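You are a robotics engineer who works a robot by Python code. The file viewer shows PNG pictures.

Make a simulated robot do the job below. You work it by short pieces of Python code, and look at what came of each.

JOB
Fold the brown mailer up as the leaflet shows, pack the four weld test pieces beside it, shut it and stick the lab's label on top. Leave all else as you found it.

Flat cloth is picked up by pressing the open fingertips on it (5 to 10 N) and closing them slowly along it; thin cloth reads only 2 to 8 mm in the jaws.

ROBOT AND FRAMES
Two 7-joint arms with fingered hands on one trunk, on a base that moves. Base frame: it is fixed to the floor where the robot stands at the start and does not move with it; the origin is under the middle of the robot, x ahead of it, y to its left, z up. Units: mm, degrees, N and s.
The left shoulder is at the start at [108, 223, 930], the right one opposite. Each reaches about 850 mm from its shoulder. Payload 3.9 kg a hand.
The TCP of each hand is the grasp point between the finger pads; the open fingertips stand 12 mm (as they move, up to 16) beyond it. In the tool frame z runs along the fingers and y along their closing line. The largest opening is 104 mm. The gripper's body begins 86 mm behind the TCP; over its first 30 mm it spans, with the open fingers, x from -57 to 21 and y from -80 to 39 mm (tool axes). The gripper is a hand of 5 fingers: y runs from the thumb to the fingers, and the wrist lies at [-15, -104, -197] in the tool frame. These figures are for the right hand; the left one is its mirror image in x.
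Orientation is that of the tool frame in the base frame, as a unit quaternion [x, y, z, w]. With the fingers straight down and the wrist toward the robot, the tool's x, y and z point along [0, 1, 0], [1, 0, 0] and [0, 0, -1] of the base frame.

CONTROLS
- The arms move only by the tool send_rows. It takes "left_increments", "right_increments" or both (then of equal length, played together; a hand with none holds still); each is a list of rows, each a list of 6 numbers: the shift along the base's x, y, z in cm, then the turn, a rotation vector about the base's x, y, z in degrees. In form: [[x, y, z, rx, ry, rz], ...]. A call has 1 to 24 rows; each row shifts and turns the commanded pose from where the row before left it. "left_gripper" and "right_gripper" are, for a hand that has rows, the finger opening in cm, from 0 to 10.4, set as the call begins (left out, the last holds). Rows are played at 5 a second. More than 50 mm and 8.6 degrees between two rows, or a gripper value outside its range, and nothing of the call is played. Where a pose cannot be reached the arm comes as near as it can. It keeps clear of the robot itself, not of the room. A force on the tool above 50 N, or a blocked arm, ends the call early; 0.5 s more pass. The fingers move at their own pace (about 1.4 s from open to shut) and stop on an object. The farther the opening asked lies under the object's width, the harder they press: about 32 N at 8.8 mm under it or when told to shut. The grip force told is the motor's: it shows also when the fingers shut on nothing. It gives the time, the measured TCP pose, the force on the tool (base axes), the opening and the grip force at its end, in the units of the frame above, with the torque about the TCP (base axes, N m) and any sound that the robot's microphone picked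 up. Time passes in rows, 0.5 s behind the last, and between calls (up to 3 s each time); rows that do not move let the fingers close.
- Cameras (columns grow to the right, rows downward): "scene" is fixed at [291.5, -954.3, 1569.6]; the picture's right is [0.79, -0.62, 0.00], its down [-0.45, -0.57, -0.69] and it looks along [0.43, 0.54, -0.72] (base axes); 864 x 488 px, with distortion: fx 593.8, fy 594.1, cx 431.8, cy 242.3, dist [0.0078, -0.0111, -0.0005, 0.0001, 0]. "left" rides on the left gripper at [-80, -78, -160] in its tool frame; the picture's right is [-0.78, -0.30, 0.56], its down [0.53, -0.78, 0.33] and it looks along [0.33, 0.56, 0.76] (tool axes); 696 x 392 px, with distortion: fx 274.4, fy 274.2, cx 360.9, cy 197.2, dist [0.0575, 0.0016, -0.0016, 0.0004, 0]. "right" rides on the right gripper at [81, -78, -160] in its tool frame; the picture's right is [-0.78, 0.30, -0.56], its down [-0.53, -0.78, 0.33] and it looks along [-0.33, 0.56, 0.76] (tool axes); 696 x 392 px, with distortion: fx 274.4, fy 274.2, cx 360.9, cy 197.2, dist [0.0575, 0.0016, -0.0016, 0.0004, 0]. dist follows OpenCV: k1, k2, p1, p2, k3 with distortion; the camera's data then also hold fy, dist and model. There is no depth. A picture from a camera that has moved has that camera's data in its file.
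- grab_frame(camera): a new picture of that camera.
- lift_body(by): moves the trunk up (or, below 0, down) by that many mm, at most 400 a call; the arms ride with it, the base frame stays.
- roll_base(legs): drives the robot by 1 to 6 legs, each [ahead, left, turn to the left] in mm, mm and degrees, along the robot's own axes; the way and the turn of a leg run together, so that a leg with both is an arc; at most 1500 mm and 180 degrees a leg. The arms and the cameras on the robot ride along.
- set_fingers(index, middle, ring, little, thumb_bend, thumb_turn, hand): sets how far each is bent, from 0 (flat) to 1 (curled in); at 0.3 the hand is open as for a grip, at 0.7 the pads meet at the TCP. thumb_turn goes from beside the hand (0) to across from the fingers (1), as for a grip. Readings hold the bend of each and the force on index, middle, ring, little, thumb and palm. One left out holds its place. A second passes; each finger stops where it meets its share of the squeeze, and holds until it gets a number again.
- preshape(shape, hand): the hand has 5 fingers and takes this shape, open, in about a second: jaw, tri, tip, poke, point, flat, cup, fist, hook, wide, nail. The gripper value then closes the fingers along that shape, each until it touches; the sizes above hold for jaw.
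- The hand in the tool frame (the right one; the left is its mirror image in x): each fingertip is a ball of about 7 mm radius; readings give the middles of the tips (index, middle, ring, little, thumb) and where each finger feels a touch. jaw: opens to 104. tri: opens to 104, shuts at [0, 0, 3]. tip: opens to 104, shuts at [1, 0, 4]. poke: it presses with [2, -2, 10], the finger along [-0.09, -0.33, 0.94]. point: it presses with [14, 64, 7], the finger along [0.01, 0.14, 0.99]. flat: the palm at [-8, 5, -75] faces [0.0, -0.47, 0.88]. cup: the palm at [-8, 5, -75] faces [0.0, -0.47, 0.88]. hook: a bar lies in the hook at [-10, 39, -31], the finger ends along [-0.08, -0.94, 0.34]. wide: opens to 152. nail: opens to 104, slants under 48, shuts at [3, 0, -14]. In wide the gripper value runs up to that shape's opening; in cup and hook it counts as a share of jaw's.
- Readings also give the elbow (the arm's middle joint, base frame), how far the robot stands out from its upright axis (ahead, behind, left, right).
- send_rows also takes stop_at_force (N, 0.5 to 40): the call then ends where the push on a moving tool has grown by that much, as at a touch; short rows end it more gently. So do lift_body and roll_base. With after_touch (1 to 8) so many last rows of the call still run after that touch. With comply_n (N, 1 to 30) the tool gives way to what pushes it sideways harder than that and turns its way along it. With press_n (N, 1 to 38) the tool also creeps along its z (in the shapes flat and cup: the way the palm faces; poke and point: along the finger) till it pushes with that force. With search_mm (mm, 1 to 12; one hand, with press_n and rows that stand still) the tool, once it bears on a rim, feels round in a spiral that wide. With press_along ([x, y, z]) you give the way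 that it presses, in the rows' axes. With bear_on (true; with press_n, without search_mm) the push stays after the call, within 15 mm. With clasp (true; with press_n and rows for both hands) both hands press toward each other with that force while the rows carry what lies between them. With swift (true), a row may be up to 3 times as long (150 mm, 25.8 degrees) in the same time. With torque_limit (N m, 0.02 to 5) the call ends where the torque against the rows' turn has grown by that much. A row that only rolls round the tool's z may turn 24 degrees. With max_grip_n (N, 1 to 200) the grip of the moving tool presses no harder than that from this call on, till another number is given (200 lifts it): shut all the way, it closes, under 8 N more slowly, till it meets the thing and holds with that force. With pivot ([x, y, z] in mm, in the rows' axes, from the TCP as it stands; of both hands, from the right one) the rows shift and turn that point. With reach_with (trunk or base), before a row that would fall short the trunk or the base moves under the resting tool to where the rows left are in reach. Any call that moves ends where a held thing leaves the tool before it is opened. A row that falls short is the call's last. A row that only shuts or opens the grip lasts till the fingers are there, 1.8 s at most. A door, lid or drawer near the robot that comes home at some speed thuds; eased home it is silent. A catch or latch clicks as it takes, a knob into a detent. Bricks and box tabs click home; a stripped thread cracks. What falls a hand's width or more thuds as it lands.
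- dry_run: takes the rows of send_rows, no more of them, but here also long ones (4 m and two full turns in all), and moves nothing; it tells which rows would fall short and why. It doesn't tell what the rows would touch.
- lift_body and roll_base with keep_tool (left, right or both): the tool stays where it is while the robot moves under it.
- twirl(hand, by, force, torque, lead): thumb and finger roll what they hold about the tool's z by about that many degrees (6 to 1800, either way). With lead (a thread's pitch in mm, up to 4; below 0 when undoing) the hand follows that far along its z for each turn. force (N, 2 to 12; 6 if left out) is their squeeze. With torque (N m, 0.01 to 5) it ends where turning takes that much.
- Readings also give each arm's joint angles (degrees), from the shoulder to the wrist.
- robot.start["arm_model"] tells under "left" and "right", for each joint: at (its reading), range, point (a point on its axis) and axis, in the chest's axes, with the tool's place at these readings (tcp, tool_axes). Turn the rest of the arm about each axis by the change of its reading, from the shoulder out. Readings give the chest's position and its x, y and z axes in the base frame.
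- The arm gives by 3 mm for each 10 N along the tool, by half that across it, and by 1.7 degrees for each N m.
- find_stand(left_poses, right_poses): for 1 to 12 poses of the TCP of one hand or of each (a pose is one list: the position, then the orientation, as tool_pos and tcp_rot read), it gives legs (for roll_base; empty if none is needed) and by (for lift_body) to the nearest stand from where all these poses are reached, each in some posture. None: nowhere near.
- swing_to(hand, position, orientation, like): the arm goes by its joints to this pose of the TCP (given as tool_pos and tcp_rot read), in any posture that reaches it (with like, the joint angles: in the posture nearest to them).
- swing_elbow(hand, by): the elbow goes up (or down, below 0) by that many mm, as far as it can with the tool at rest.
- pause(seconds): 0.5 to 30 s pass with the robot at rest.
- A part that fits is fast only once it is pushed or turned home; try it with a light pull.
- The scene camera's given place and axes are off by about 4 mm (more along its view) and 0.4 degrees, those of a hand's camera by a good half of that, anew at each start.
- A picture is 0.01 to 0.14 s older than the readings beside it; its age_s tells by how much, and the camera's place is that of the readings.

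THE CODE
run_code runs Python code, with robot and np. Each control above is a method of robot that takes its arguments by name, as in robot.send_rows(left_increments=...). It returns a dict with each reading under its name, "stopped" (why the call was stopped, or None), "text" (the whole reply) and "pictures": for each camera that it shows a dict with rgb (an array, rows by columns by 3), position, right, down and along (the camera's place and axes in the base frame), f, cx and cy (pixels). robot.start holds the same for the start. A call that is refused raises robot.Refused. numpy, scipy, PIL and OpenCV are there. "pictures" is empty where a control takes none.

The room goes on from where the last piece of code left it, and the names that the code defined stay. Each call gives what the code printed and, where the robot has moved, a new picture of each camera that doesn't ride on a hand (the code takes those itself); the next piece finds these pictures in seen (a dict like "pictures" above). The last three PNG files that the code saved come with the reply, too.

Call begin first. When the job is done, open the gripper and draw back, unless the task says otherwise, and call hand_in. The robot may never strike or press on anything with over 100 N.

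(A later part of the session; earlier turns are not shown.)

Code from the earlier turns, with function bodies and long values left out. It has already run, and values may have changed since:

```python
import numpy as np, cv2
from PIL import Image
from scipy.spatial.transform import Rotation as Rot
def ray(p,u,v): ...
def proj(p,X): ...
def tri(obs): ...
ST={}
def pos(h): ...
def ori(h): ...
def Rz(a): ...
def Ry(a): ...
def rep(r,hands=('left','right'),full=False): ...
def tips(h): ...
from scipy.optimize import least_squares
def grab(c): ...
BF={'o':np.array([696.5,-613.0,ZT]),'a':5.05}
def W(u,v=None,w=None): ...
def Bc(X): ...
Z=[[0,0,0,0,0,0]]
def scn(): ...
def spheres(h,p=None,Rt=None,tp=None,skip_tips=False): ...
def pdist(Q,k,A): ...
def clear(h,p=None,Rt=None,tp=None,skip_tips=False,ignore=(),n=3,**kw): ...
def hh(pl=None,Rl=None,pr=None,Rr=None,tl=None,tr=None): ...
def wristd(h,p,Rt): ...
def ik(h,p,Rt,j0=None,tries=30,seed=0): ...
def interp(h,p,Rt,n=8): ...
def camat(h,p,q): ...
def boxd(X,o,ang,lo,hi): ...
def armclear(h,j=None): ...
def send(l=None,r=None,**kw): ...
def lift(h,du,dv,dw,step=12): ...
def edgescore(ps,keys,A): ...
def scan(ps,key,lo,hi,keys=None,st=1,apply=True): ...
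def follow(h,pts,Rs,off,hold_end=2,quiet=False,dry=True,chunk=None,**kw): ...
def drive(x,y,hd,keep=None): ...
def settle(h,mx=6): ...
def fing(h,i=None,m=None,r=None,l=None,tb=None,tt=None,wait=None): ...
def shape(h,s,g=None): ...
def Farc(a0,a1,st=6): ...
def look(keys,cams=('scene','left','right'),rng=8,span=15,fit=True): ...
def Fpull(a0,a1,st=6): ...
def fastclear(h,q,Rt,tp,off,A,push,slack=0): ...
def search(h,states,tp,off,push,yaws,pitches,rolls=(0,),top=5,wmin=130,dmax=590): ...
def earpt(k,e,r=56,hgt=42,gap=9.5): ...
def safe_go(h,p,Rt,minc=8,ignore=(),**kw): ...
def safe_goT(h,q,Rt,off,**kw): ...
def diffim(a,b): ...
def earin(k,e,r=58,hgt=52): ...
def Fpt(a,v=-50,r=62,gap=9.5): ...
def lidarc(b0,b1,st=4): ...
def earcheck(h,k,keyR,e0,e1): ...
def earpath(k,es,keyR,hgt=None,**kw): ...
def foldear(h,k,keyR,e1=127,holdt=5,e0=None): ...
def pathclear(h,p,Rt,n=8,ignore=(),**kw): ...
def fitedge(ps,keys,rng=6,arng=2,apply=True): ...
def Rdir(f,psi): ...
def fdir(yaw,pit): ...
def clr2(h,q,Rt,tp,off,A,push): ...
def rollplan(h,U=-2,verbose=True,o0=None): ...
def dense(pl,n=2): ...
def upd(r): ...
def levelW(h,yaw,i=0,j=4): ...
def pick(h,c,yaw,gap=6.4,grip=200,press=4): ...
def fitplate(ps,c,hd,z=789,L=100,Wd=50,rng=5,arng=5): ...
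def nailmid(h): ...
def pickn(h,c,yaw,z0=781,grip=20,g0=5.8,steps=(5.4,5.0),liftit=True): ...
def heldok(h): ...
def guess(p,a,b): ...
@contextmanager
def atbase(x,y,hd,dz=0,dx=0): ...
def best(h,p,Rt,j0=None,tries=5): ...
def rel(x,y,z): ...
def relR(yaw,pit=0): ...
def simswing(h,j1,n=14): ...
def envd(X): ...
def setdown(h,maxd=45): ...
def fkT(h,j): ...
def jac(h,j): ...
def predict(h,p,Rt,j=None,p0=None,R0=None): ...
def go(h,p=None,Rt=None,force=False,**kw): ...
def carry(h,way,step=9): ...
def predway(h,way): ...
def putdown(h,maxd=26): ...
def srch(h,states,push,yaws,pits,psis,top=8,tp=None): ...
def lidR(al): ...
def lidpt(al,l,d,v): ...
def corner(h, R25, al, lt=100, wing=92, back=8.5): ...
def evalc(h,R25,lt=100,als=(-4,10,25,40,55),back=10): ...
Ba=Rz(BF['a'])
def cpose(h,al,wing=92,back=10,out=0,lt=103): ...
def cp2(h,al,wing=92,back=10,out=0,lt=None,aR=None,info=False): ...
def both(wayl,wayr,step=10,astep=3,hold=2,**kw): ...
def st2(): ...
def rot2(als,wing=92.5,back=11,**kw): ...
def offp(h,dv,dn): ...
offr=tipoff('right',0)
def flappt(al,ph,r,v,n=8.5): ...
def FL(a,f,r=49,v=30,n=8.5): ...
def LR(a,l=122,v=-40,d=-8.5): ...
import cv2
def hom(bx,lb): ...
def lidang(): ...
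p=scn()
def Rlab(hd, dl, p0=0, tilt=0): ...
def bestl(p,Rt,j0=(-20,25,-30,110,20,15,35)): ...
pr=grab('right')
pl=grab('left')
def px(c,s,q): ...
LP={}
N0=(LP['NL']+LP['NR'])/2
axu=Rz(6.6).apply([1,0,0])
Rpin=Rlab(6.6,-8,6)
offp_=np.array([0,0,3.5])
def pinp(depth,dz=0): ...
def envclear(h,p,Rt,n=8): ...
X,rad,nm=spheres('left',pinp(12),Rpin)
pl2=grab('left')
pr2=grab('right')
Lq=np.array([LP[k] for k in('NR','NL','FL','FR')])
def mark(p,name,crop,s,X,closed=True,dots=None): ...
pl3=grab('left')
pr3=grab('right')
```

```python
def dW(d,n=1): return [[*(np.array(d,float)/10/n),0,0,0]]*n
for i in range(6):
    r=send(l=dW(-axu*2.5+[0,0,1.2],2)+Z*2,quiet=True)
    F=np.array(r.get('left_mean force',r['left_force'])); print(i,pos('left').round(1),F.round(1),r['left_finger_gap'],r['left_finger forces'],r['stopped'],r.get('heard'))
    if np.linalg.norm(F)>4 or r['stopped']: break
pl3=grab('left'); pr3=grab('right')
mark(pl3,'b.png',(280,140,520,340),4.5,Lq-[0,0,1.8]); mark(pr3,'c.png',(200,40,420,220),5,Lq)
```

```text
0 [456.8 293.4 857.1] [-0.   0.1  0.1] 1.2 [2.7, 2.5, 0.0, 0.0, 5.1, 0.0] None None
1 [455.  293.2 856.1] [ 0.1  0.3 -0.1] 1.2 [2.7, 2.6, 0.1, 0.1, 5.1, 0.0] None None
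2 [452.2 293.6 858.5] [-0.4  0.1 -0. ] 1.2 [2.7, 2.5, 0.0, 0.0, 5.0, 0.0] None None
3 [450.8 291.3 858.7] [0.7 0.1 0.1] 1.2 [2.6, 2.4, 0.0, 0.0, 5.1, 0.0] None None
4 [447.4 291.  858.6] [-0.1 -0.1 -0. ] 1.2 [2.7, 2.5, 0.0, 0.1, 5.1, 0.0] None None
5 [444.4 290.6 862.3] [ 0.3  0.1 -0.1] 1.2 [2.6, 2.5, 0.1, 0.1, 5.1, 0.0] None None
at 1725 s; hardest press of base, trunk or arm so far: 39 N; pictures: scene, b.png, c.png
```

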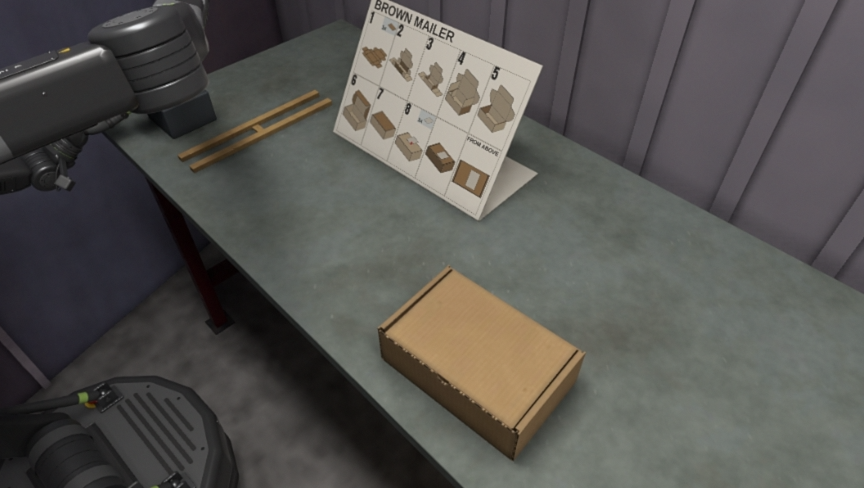

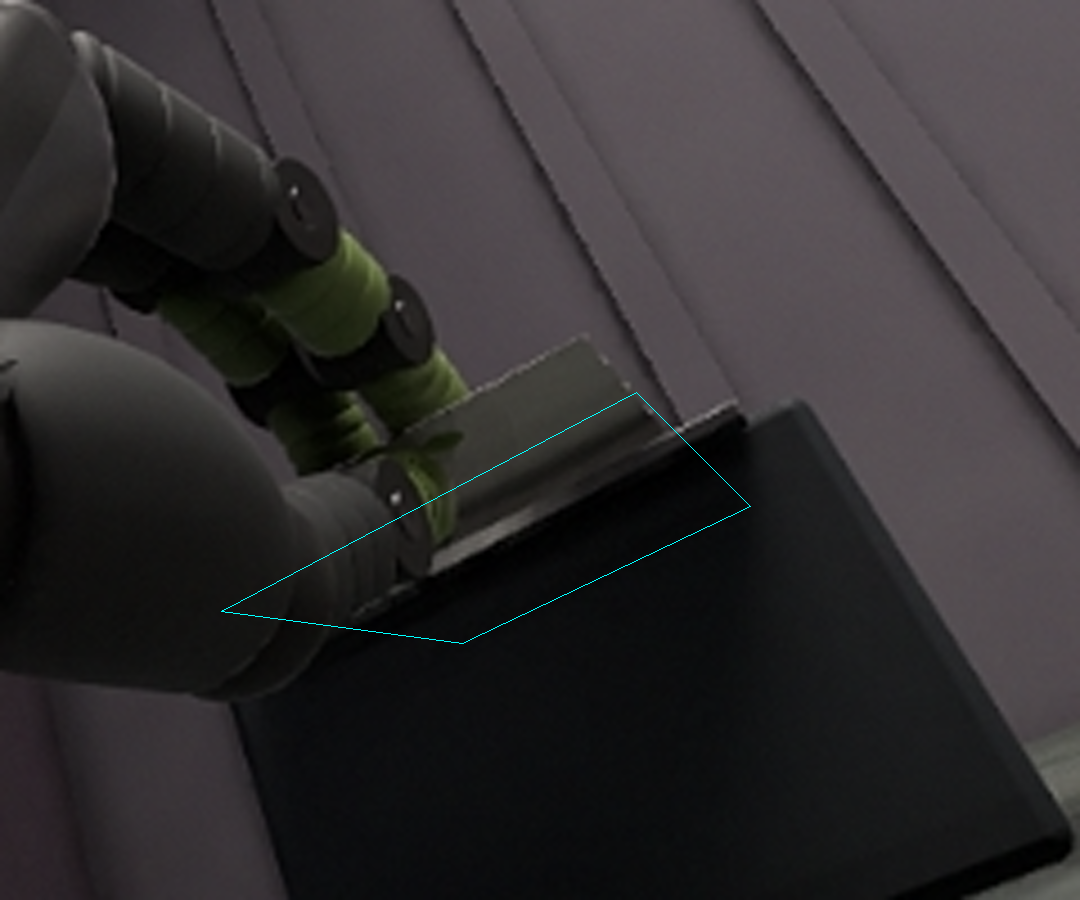

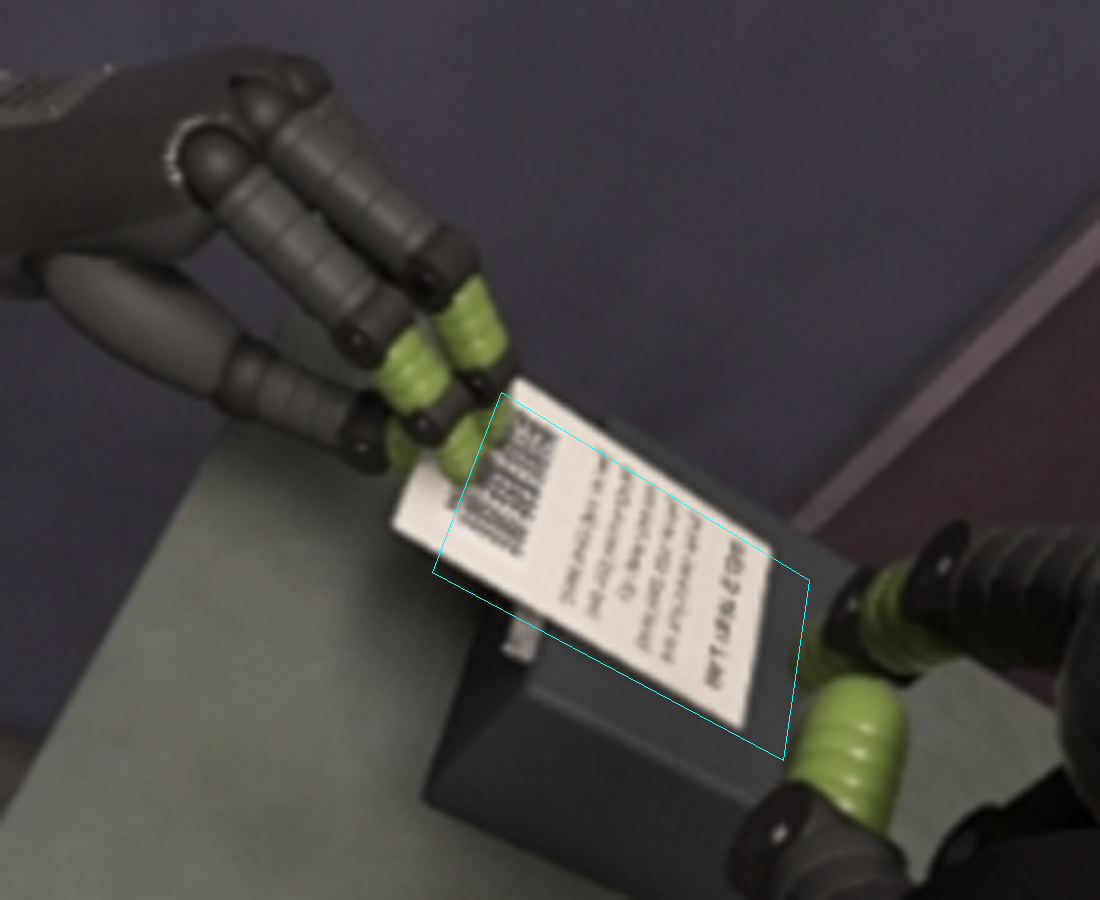

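```python
for i in range(3):
    r=send(l=dW(-axu*2+[0,0,12],4)+Z*1,quiet=True); print(pos('left').round(1),r['left_finger_gap'],r['left_finger forces'],r['stopped'])
upd(robot.pause(seconds=1))
pl4=grab('left'); pr4=grab('right')
Lt=Rpin.inv().apply(Lq-[0,0,1.8]-pinp(12,-1.8)); print(Lt.round(1))
Lw=lambda: pos('left')+ori('left').apply(Lt)
mark(pl4,'b.png',(280,140,520,340),4.5,Lw()); mark(pr4,'c.png',(200,30,420,210),5,Lw())
```

```text
[443.6 290.3 873.5] 1.4 [2.7, 2.5, 0.0, 0.0, 5.1, 0.0] None
[442.1 292.1 886. ] 1.4 [2.6, 2.5, 0.0, 0.1, 5.2, 0.0] None
[439.1 290.1 898. ] 0.1 [2.6, 2.1, 0.0, 0.0, 4.7, 0.1] None
[[-39.1  -0.8  -3.1]
 [ 35.8  -1.6 -13.5]
 [ 51.5  10.7  98.6]
 [-23.   10.8 109.9]]
at 1729 s; hardest press of base, trunk or arm so far: 39 N; pictures: scene, b.png, c.png
```

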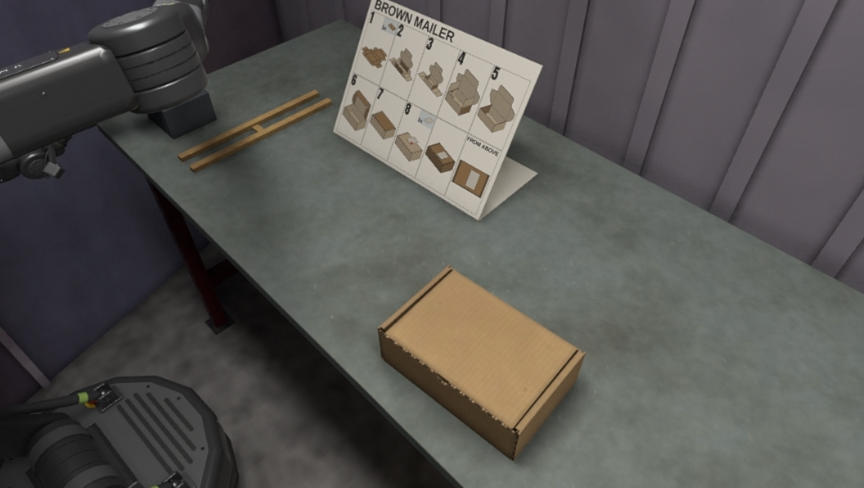

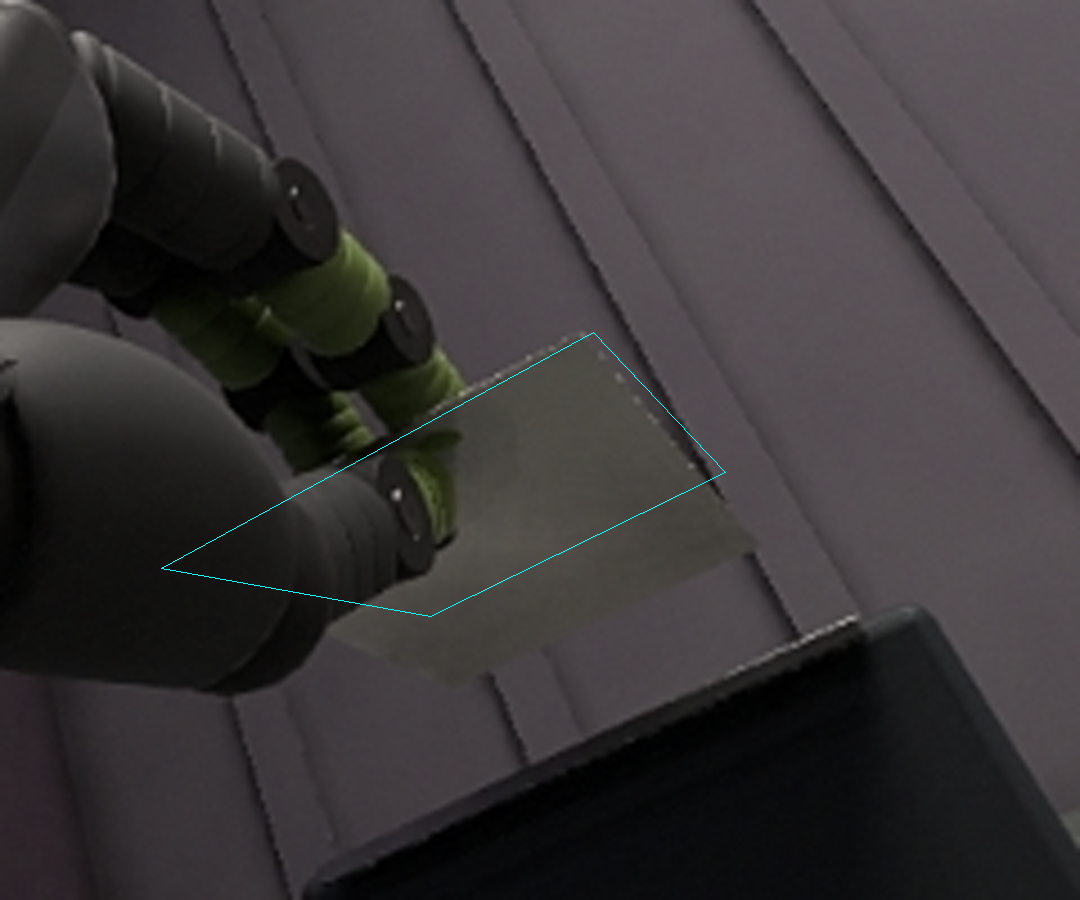

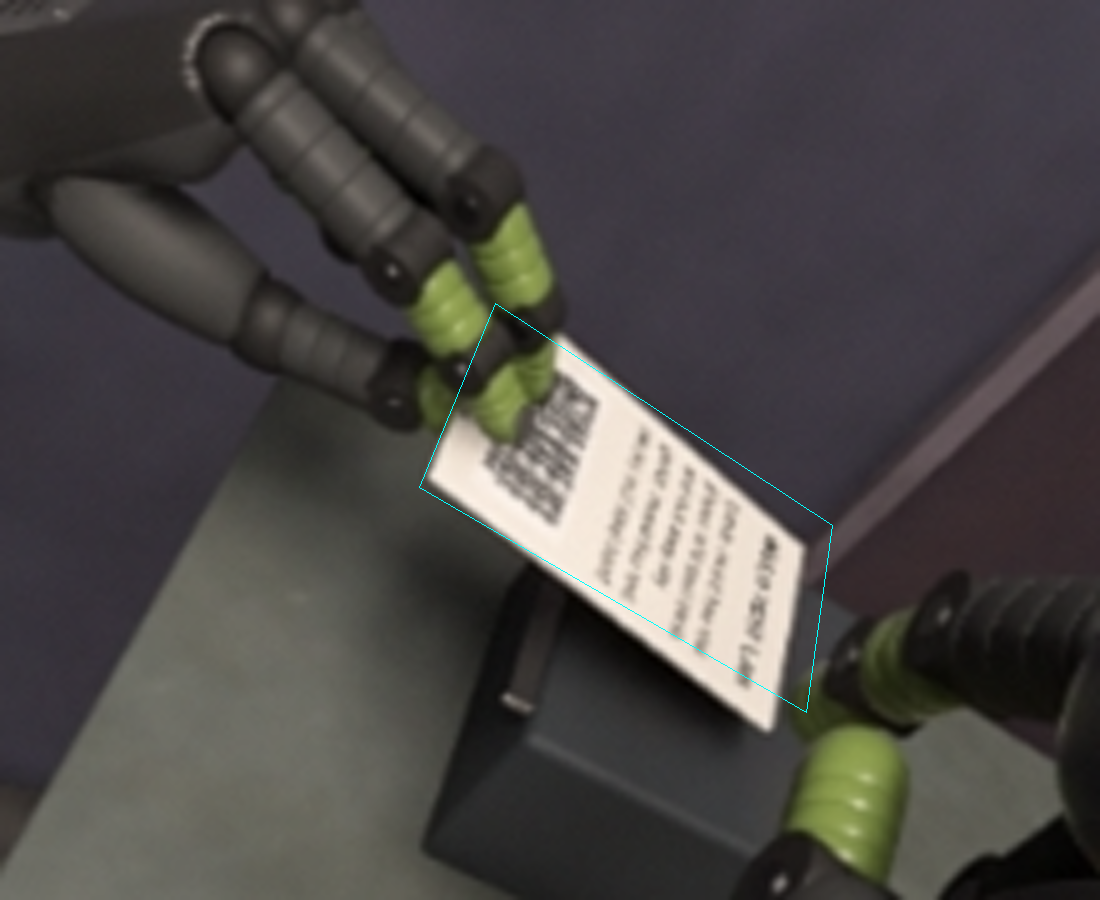

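```python
L0=np.array([[-57.2,-37.7,0],[-57.2,37.7,0],[57.2,37.7,0],[57.2,-37.7,0]])  # NR NL FL FR, x toward the heading
def labfit(obs,c0,R0):
    def f(x):
        X=c0+x[:3]+(Rot.from_rotvec(x[3:]/50)*R0).apply(L0); return np.concatenate([proj(p,X[i])[0]-q for p,i,q in obs])
    o=least_squares(f,np.zeros(6)); c=c0+o.x[:3]; R=Rot.from_rotvec(o.x[3:]/50)*R0; print('c',c.round(1),'ypr',R.as_euler('ZYX',degrees=True).round(1),'res',np.abs(o.fun).max().round(2)); return c,R
obs=[(pl4,0,px((280,140),4.5,(585,333))),(pl4,3,px((280,140),4.5,(757,550))),(pl4,2,px((280,140),4.5,(450,688))),(pr4,0,px((200,30),5,(425,478))),(pr4,2,px((200,30),5,(807,547))),(pr4,3,px((200,30),5,(772,733)))]
c,R=labfit(obs,Lw().mean(0),Rz(6.6)*Ry(12))
cT=ori('left').inv().apply(c-pos('left')); RT=ori('left').inv()*R; Lt=cT+RT.apply(L0); print(Lt.round(1))
upd(robot.pause(seconds=8)); pl5=grab('left'); pr5=grab('right'); print(ST['left_finger_gap'],ST['left_finger forces'],ST['left_touch'],ST['left_fingertips'])
mark(pl5,'b.png',(280,140,520,340),4.5,Lw()); mark(pr5,'c.png',(200,30,420,210),5,Lw())
```

```text
c [487.7 297.1 890.3] ypr [7.2 9.4 1.9] res 1.09
[[-37.5   0.3  -2.2]
 [ 37.1   1.7 -13.1]
 [ 53.7  -5.   99.9]
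 [-20.9  -6.5 110.7]]
0.0 [2.9, 2.9, 0.0, 0.1, 5.9, 0.0] [[-9.2, 0.3, 3.9], [8.8, 1.7, 3.9], None, None, [-0.4, 0.2, 3.3]] [[-9.1, 6.8, 4.1], [8.8, 6.0, 4.0], [25.5, -3.8, -65.1], [36.8, -4.3, -70.9], [0.0, -5.6, 3.6]]
at 1737 s; hardest press of base, trunk or arm so far: 39 N; pictures: scene, b.png, c.png
```

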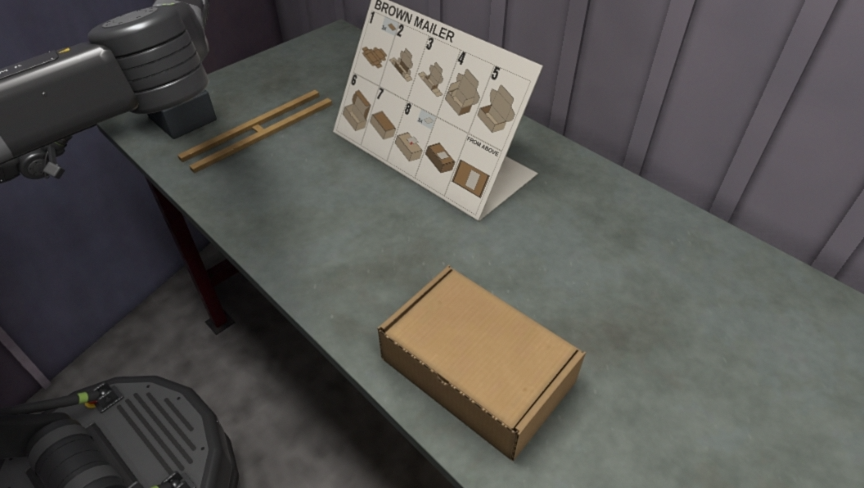

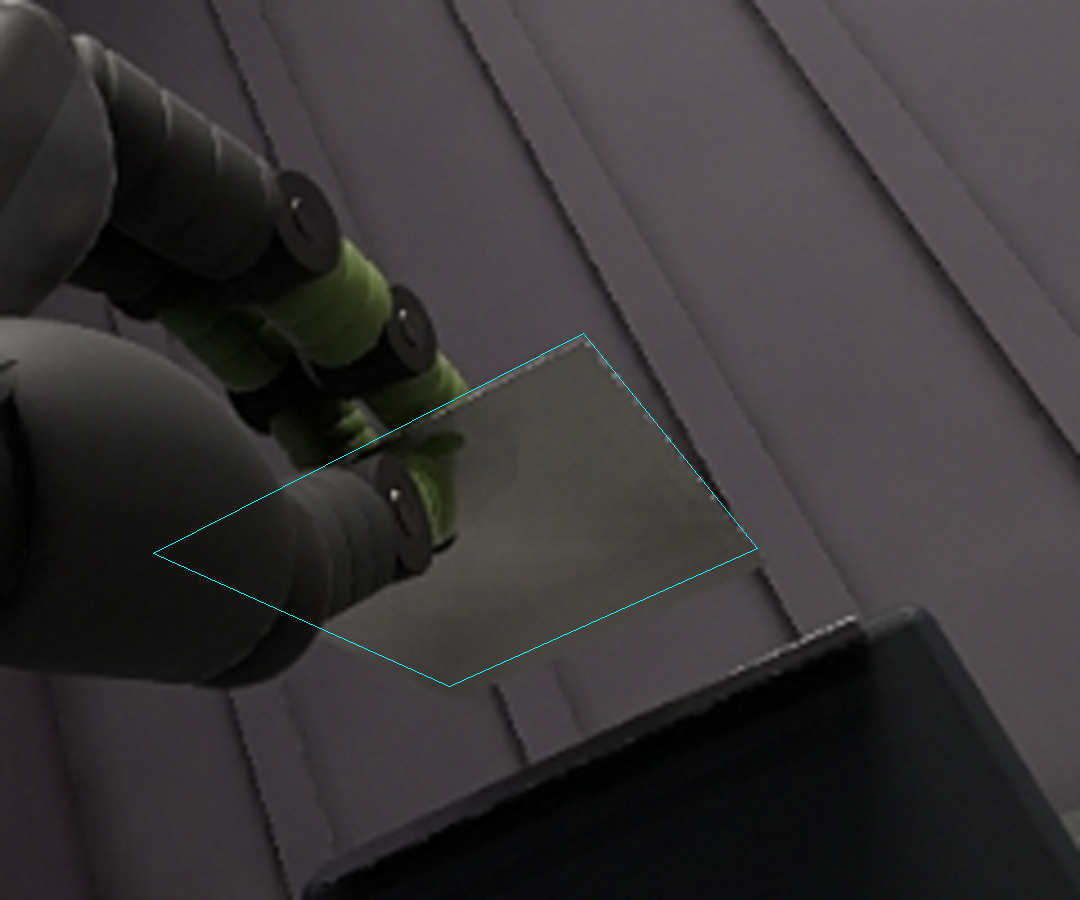

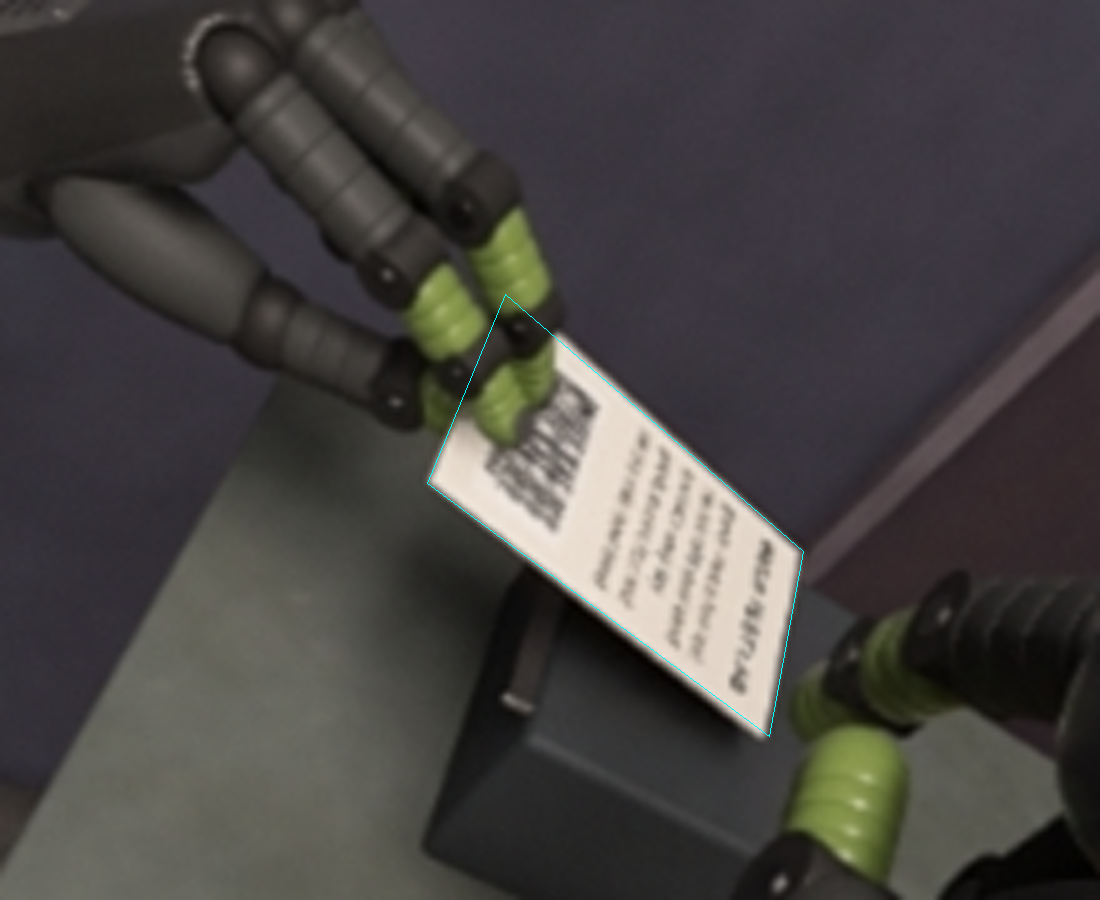

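```python
def placepose(tilt=17,gap=0,du=0,dv=0,dyaw=0):
    Rl_=Rz(BF['a']+dyaw)*Ry(tilt); far=W([56+du,-20.5+dv,83.7+gap]); c=far-Rl_.apply([57.2,0,0]); Rt=Rl_*RT.inv(); return c-Rt.apply(cT),Rt
pp,Rpp=placepose(); print(Bc(pp),Ba.inv().apply(Rpp.apply([0,0,1])))
for bu,bv,hd in((-455,0,11.4),(-480,-50,11.4),(-500,-100,11.4),(-500,-60,0),(-540,-60,5),(-480,-20,-5)):
    b=W([bu,bv,0])
    with atbase(b[0],b[1],hd):
        s=ik('left',pp,Rpp,np.array([-6,18,-3,76,5,53,16.]),tries=1)+ik('left',pp,Rpp,np.array([20,30,-60,100,60,40,-40.]),tries=1)
        print(bu,bv,hd,b.round(),wristd('left',pp,Rpp),[(x[0],x[1].astype(int).tolist(),x[2].tolist()) for x in s])
        for y_ in(100,75):
            Rq=Rdir(fdir(y_,80),0); pq=W([44,-20,92])-Rq.apply(offr); s=ik('right',pq,Rq,np.array([84,41,-101,86,-49,53,104.]),tries=1)
            print('    R',y_,wristd('right',pq,Rq),[(x[0],x[1].astype(int).tolist(),x[2].tolist(),armclear('right',x[1])[0]) for x in s],hh(pl=pp,Rl=Rpp,pr=pq,Rr=Rq))
```

```text
[-46.2 -21.4 114.4] [ 1.  -0.1 -0.2]
-455 0 11.4 [ 188. -707.  781.] 466 [(19, [-13, -4, -33, 92, 28, 40, -41], [103.0, -533.0, 895.0]), (38, [9, 15, -67, 92, 73, 65, -66], [198.0, -412.0, 897.0])]
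    R 100 579 [(46, [78, 24, -101, 54, -39, 61, 88], [558.0, -980.0, 1144.0], (205, 'table'))] (72, 'tip', 'mid')
    R 75 497 [(42, [80, 38, -105, 83, -55, 30, 122], [537.0, -1057.0, 1159.0], (207, 'table'))] (63, 'tip', 'ttip')
-480 -50 11.4 [ 174. -761.  781.] 457 [(22, [-12, -1, -27, 95, 26, 36, -33], [90.0, -567.0, 892.0]), (45, [13, 22, -67, 95, 78, 65, -62], [192.0, -421.0, 913.0])]
    R 100 606 [(36, [74, 13, -91, 40, -47, 66, 90], [543.0, -971.0, 1123.0], (203, 'table'))] (72, 'tip', 'mid')
    R 75 524 [(41, [72, 30, -92, 75, -68, 37, 131], [529.0, -1067.0, 1121.0], (202, 'table'))] (63, 'tip', 'ttip')
-500 -100 11.4 [ 164. -814.  781.] 452 [(25, [-11, 2, -20, 96, 22, 33, -24], [83.0, -599.0, 890.0]), (48, [14, 29, -64, 96, 79, 64, -57], [178.0, -439.0, 928.0])]
    R 100 632 [(5, [74, -7, -88, 7, -47, 76, 81], [511.0, -912.0, 1124.0], (202, 'table'))] (72, 'tip', 'mid')
    R 75 549 [(43, [76, 21, -98, 66, -62, 34, 129], [534.0, -1066.0, 1132.0], (203, 'table'))] (63, 'tip', 'ttip')
-500 -60 0 [ 156. -775.  781.] 441 [(23, [-16, 0, -17, 99, 30, 38, -35], [94.0, -558.0, 895.0]), (45, [4, 27, -54, 99, 76, 66, -62], [196.0, -419.0, 916.0])]
    R 100 668 [] (72, 'tip', 'mid')
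    R 75 585 [(31, [71, 8, -87, 52, -64, 47, 118], [475.0, -1024.0, 1106.0], (203, 'table'))] (63, 'tip', 'ttip')
-540 -60 5 [ 117. -783.  781.] 470 [(25, [-6, 2, -22, 91, 35, 36, -37], [92.0, -559.0, 887.0]), (46, [12, 23, -56, 91, 77, 61, -58], [171.0, -441.0, 914.0])]
    R 100 688 [] (72, 'tip', 'mid')
    R 75 605 [(30, [74, 7, -91, 41, -54, 49, 110], [461.0, -1000.0, 1119.0], (206, 'table'))] (63, 'tip', 'ttip')
-480 -20 -5 [ 168. -732.  781.] 438 [(21, [-18, -2, -21, 99, 34, 43, -44], [110.0, -519.0, 899.0]), (41, [4, 25, -59, 99, 78, 74, -68], [239.0, -390.0, 912.0])]
    R 100 664 [] (72, 'tip', 'mid')
    R 75 581 [(31, [71, 8, -86, 54, -64, 50, 115], [463.0, -1009.0, 1104.0], (210, 'table'))] (63, 'tip', 'ttip')
at 1737 s; hardest press of base, trunk or arm so far: 39 N; pictures: none, as the robot has not moved
```

```python
def labok():
    f=ST['left_finger forces']; 
    if f[4]<2.5 or ST['left_touch'][4] is None: raise RuntimeError('label? %s'%f)
    print('held',f,ST['left_touch'][4],ST['left_touch'][0])
go('left',pos('left')+[0,0,90],step=10,quiet=True); labok()
Rq=Rdir(fdir(85,81),0)
safe_go('right',rel(420,-150,1010),Rz(-1.7)*Rq); print(ST['right_joint angles'],ST['right_elbow'])
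b=W([-462,-25,0]); drive(b[0],b[1],11.4); labok()
pl5=grab('left'); mark(pl5,'b.png',(280,140,520,340),4.5,Lw()); st2()
```

```text
held [2.9, 2.9, 0.0, 0.0, 5.9, 0.0] [0.0, 0.7, 1.9] [-9.3, 0.8, 4.3]
[97.4, 56.7, -103.0, 104.9, -53.0, 48.5, 126.6] [317.6, -511.2, 1232.0]
t=1747 stopped=None
  left pos [ 576.4 -350.3  986.6] F [ 0.5 -0.7  0.2] gap 0.0 gf 6.6 ff [2.9, 2.6, 0.0, 0.0, 5.5, 0.1]
  right pos [ 632.  -777.6 1012.6] F [-0.1  0.5 -0.5] gap 96.0 gf 0.0 ff [0.0, 0.0, 0.0, 0.1, 0.1, 0.0]
  TEXT: hardest press of base, trunk or arm so far: 39 N | stops so far: 4
[187.7, -726.3, 12.2] [(101, 'table'), (433, 'leaflet')] [(209, 'machines'), (237, 'cam')]
held [2.9, 2.6, 0.0, 0.0, 5.5, 0.1] [-0.8, 0.0, 2.8] [-9.4, 1.5, 4.1]
left idx [ -1. 264. 212.] thumb [ -2. 273. 200.] F_B [ 0.4 -0.8  0.2] ff [2.9, 2.6, 0.0, 0.0, 5.5, 0.1] j [-14.  22.   3. 106.   8.  31.  17.] (101, 'table')
right idx [-44. -92. 241.] thumb [ -50. -128.  263.] F_B [ 0.   0.5 -0.5] ff [0.0, 0.0, 0.0, 0.1, 0.1, 0.0] j [  97.   57. -103.  105.  -53.   48.  127.] (209, 'machines')
at 1747 s; hardest press of base, trunk or arm so far: 39 N; pictures: scene, b.png
```

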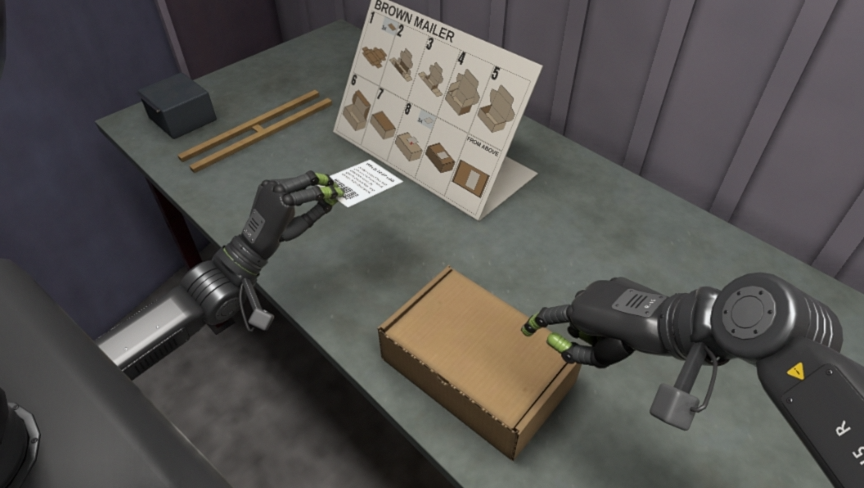

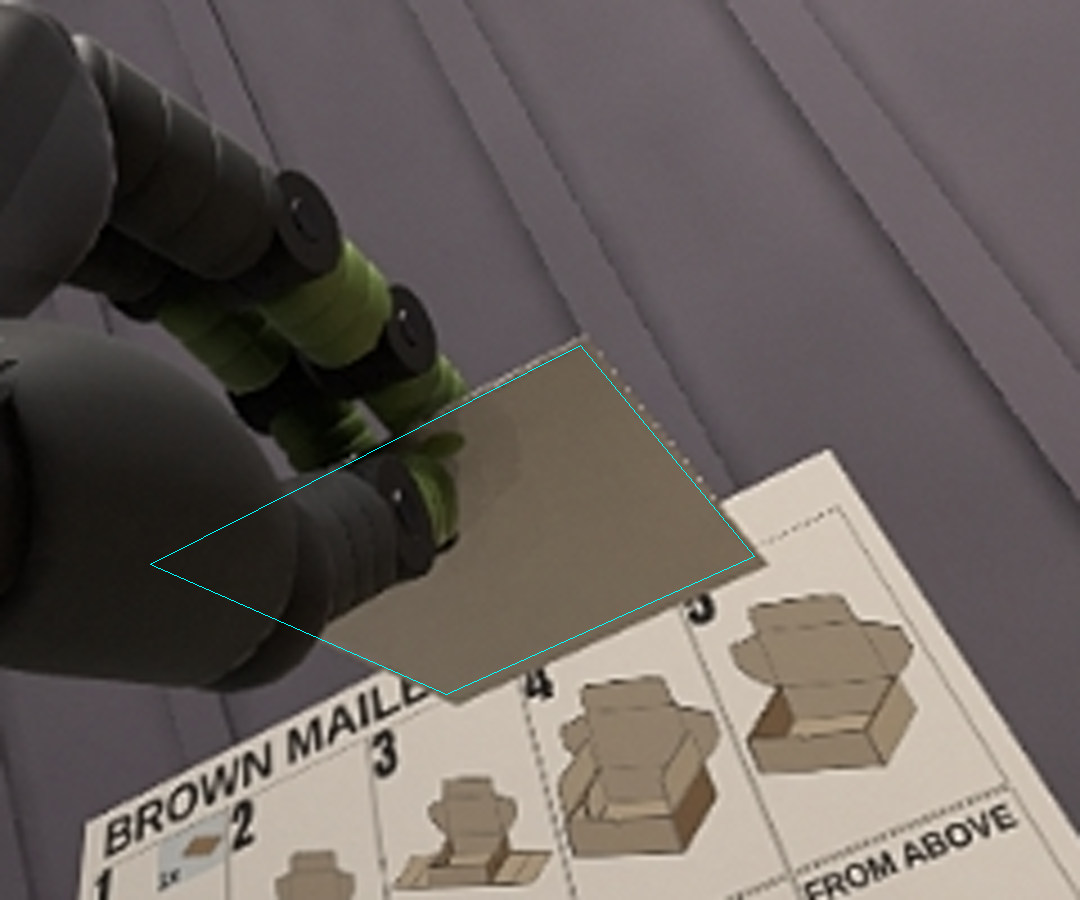

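```python
Rq=Rdir(fdir(85,80),0)
predway('right',[(W([60,-120,190])-Rq.apply(offr),Rq),(W([44,-20,92])-Rq.apply(offr),Rq)])
pa,Ra=placepose(17,70); pb,Rb=placepose(17,22); pc_,Rc2=placepose(17,0)
predway('left',[(pa,Ra),(pb,Rb),(pc_,Rc2)]); print(clear('left',pc_,Rc2,ignore=('table',)), envclear('left',pa,Ra))
safe_goT('right',[60,-120,190],Rq,offr)
safe_go('left',pa,Ra,ignore=('table',),step=14,astep=3); labok()
safe_go('left',pb,Rb,ignore=('table',),step=8); labok(); st2()
p=scn(); pl=grab('left'); pr=grab('right')
print(fitedge([p],['F','oR','bL','bR','lid'],rng=3,arng=1,apply=False))
mark(p,'a.png',(360,250,620,470),4.5,Lw()); mark(pl,'b.png',(280,140,520,340),4.5,Lw()); mark(pr,'c.png',(100,0,500,300),2.8,Lw())
```

```text
(44, 3) (172, 'machines') [ 87.  46. -99.  76. -44.  56. 107.] [  530. -1105.  1197.] 528
(45, 3) (175, 'machines') [  78.   34. -102.   76.  -48.   40.  110.] [  550. -1047.  1150.] 531
(5, 2) (102, 'table') [-22. -18. -22. 109. -10.  22. -12.] [  71. -632.  923.] 407
(6, 2) (95, 'table') [-21. -16. -19. 101.  -9.  31. -12.] [  75. -624.  918.] 444
(7, 2) (83, 'table') [-20. -16. -18.  96.  -8.  35. -11.] [  79. -621.  916.] 462
[(-10, 'F', 'tip_ip'), (-4, 'flap', 'tip_ip'), (3, 'lid', 'tip_ip')] [((103, 'wrist'), 'table'), ((324, 'ttip'), 'leaflet'), ((424, 'cam'), 'neigh')]
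Traceback (most recent call last):
  File "code218", line 6, in <module>
    safe_go('left',pa,Ra,ignore=('table',),step=14,astep=3); labok()
    ~~~~~~~^^^^^^^^^^^^^^^^^^^^^^^^^^^^^^^^^^^^^^^^^^^^^^^^
  File "code65", line 9, in safe_go
    return go(h,p,Rt,quiet=True,**kw)
  File "code153", line 15, in go
    if not force and (cc[0]<45 or (mm[0]<12 and cc[0]<170)): raise RuntimeError('predicted joint margin %s arm clearance %s joints %s'%(mm,cc,j.round()))
                                                             ^^^^^^^^^^^^^^^^^^^^^^^^^^^^^^^^^^^^^^^^^^^^^^^^^^^^^^^^^^^^^^^^^^^^^^^^^^^^^^^^^^^^^^^^^^^^
RuntimeError: predicted joint margin (6, 2) arm clearance (102, 'table') joints [-23. -17. -22. 110. -10.  22. -12.]
at 1748 s; hardest press of base, trunk or arm so far: 39 N; pictures: scene
```

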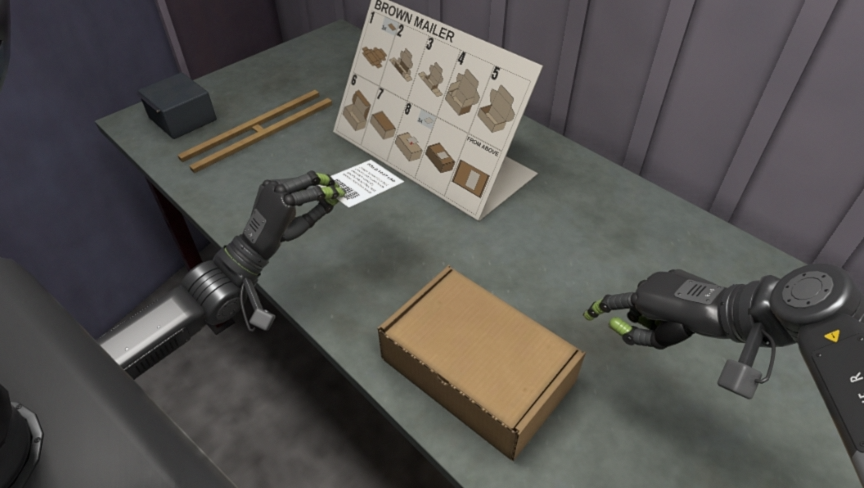

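```python
X,e=tri([(pl4,*px((280,140),4.5,(403,512))),(pr4,*px((200,30),5,(398,398)))]); 
cp=pl4['position']; Rt4=Rot.from_matrix(np.array([pl4['right'],pl4['down'],pl4['along']]).T)*Rot.from_matrix(np.array([pl['right'],pl['down'],pl['along']]).T).inv()*ori('left') if False else None
p4=np.array([439.1,290.1,898.]); print('IP disc in tool',Rpin.inv().apply(X-p4).round(1),e)
for nm_,q in(('mcp',(265,315)),('mcp low',(243,360)),('ip low',(395,432)),('meta',(130,240)),('meta low',(130,310))):
    o,d=ray(pr4,*px((200,30),5,q)); o=Rpin.inv().apply(o-p4); d=Rpin.inv().apply(d); t=(0-o[0])/d[0]; print(nm_,(o+t*d).round(1))
r=upd(robot.swing_elbow(hand='left',by=35)); print(r['left_elbow'],r['left_joint angles'],r['stopped']); labok()
predway('left',[(pa,Ra),(pb,Rb),(pc_,Rc2)])
```

```text
IP disc in tool [ -6.9 -14.4 -16.8] [1.8, 1.8]
mcp [  0.  -26.1 -52.6]
mcp low [  0.  -43.1 -51.1]
ip low [  0.  -28.3 -13.2]
meta [  0.  -35.8 -84.7]
meta low [  0.  -54.8 -77.7]
[68.5, -339.9, 950.8] [-13.4, 34.4, -7.1, 105.8, 35.7, 35.7, -5.7] None
held [2.8, 2.7, 0.0, 0.0, 5.5, 0.0] [-0.7, 0.3, 3.4] [-8.7, 1.5, 3.7]
(14, 2) (102, 'table') [-18.  -9. -29. 109.  22.  23. -39.] [  79. -582.  904.] 406
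(15, 2) (93, 'table') [-16.  -5. -29. 100.  22.  32. -35.] [  84. -563.  899.] 444
(18, 2) (82, 'table') [-15.  -4. -29.  96.  22.  36. -34.] [  88. -556.  897.] 461
at 1749 s; hardest press of base, trunk or arm so far: 39 N; pictures: scene
```

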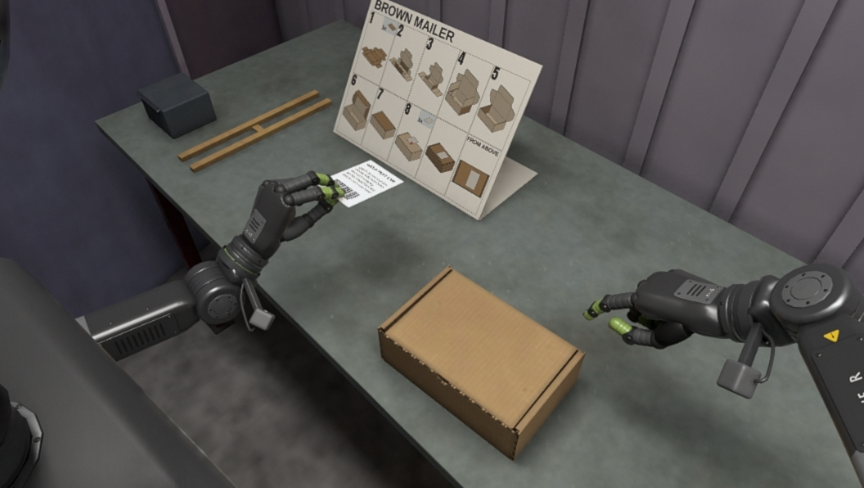

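```python
r=upd(robot.swing_elbow(hand='left',by=35)); print(r['left_elbow'],r['left_joint angles'],r['stopped']); labok()
pa,Ra=placepose(16,70); pb,Rb=placepose(16,22)
predway('left',[(pa,Ra),(pb,Rb)])
safe_go('left',pa,Ra,ignore=('table',),step=14,astep=3); labok()
go('left',pb,Rb,step=8,quiet=True); labok(); st2()
p=scn(); pl=grab('left'); pr=grab('right')
print(fitedge([p],['F','oR','bL','bR','lid'],rng=3,arng=1,apply=False))
mark(p,'a.png',(360,250,620,470),4.5,Lw()); mark(pl,'b.png',(280,140,520,340),4.5,Lw()); mark(pr,'c.png',(100,0,500,300),2.8,Lw())
```

```text
[81.6, -285.3, 988.3] [-9.8, 46.0, -19.5, 105.8, 55.4, 45.0, -19.7] None
held [2.6, 2.9, 0.1, 0.1, 5.5, 0.1] [-0.2, 0.0, 3.0] [-9.3, -0.1, 4.1]
(25, 2) (101, 'table') [-11.   2. -38. 108.  49.  33. -60.] [ 102. -518.  891.] 411
(26, 2) (89, 'table') [ -8.   5. -41.  99.  46.  42. -53.] [ 111. -498.  889.] 448
held [3.1, 2.7, 0.0, 0.0, 5.7, 0.1] [-0.1, 0.9, 2.8] [-8.8, 0.6, 2.9]
held [3.0, 2.7, 0.0, 0.0, 5.8, 0.1] [0.4, 0.2, 2.8] [-8.9, 1.0, 2.6]
left idx [-43. -30. 139.] thumb [-45. -21. 129.] F_B [-0.2 -0.9  0.2] ff [3.0, 2.7, 0.0, 0.0, 5.8, 0.1] j [ -8.   5. -41.  97.  46.  43. -52.] (84, 'table')
right idx [  59. -121.  189.] thumb [  52. -158.  210.] F_B [ 0.5  0.4 -0.5] ff [0.1, 0.1, 0.0, 0.0, 0.0, 0.0] j [ 87.  46. -98.  75. -45.  56. 108.] (170, 'machines')
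fitedge [ 1.2  0.3 -0. ] score 0.78 from 0.77
[ 1.2  0.3 -0. ]
at 1761 s; hardest press of base, trunk or arm so far: 39 N; pictures: scene, a.png, b.png, c.png
```

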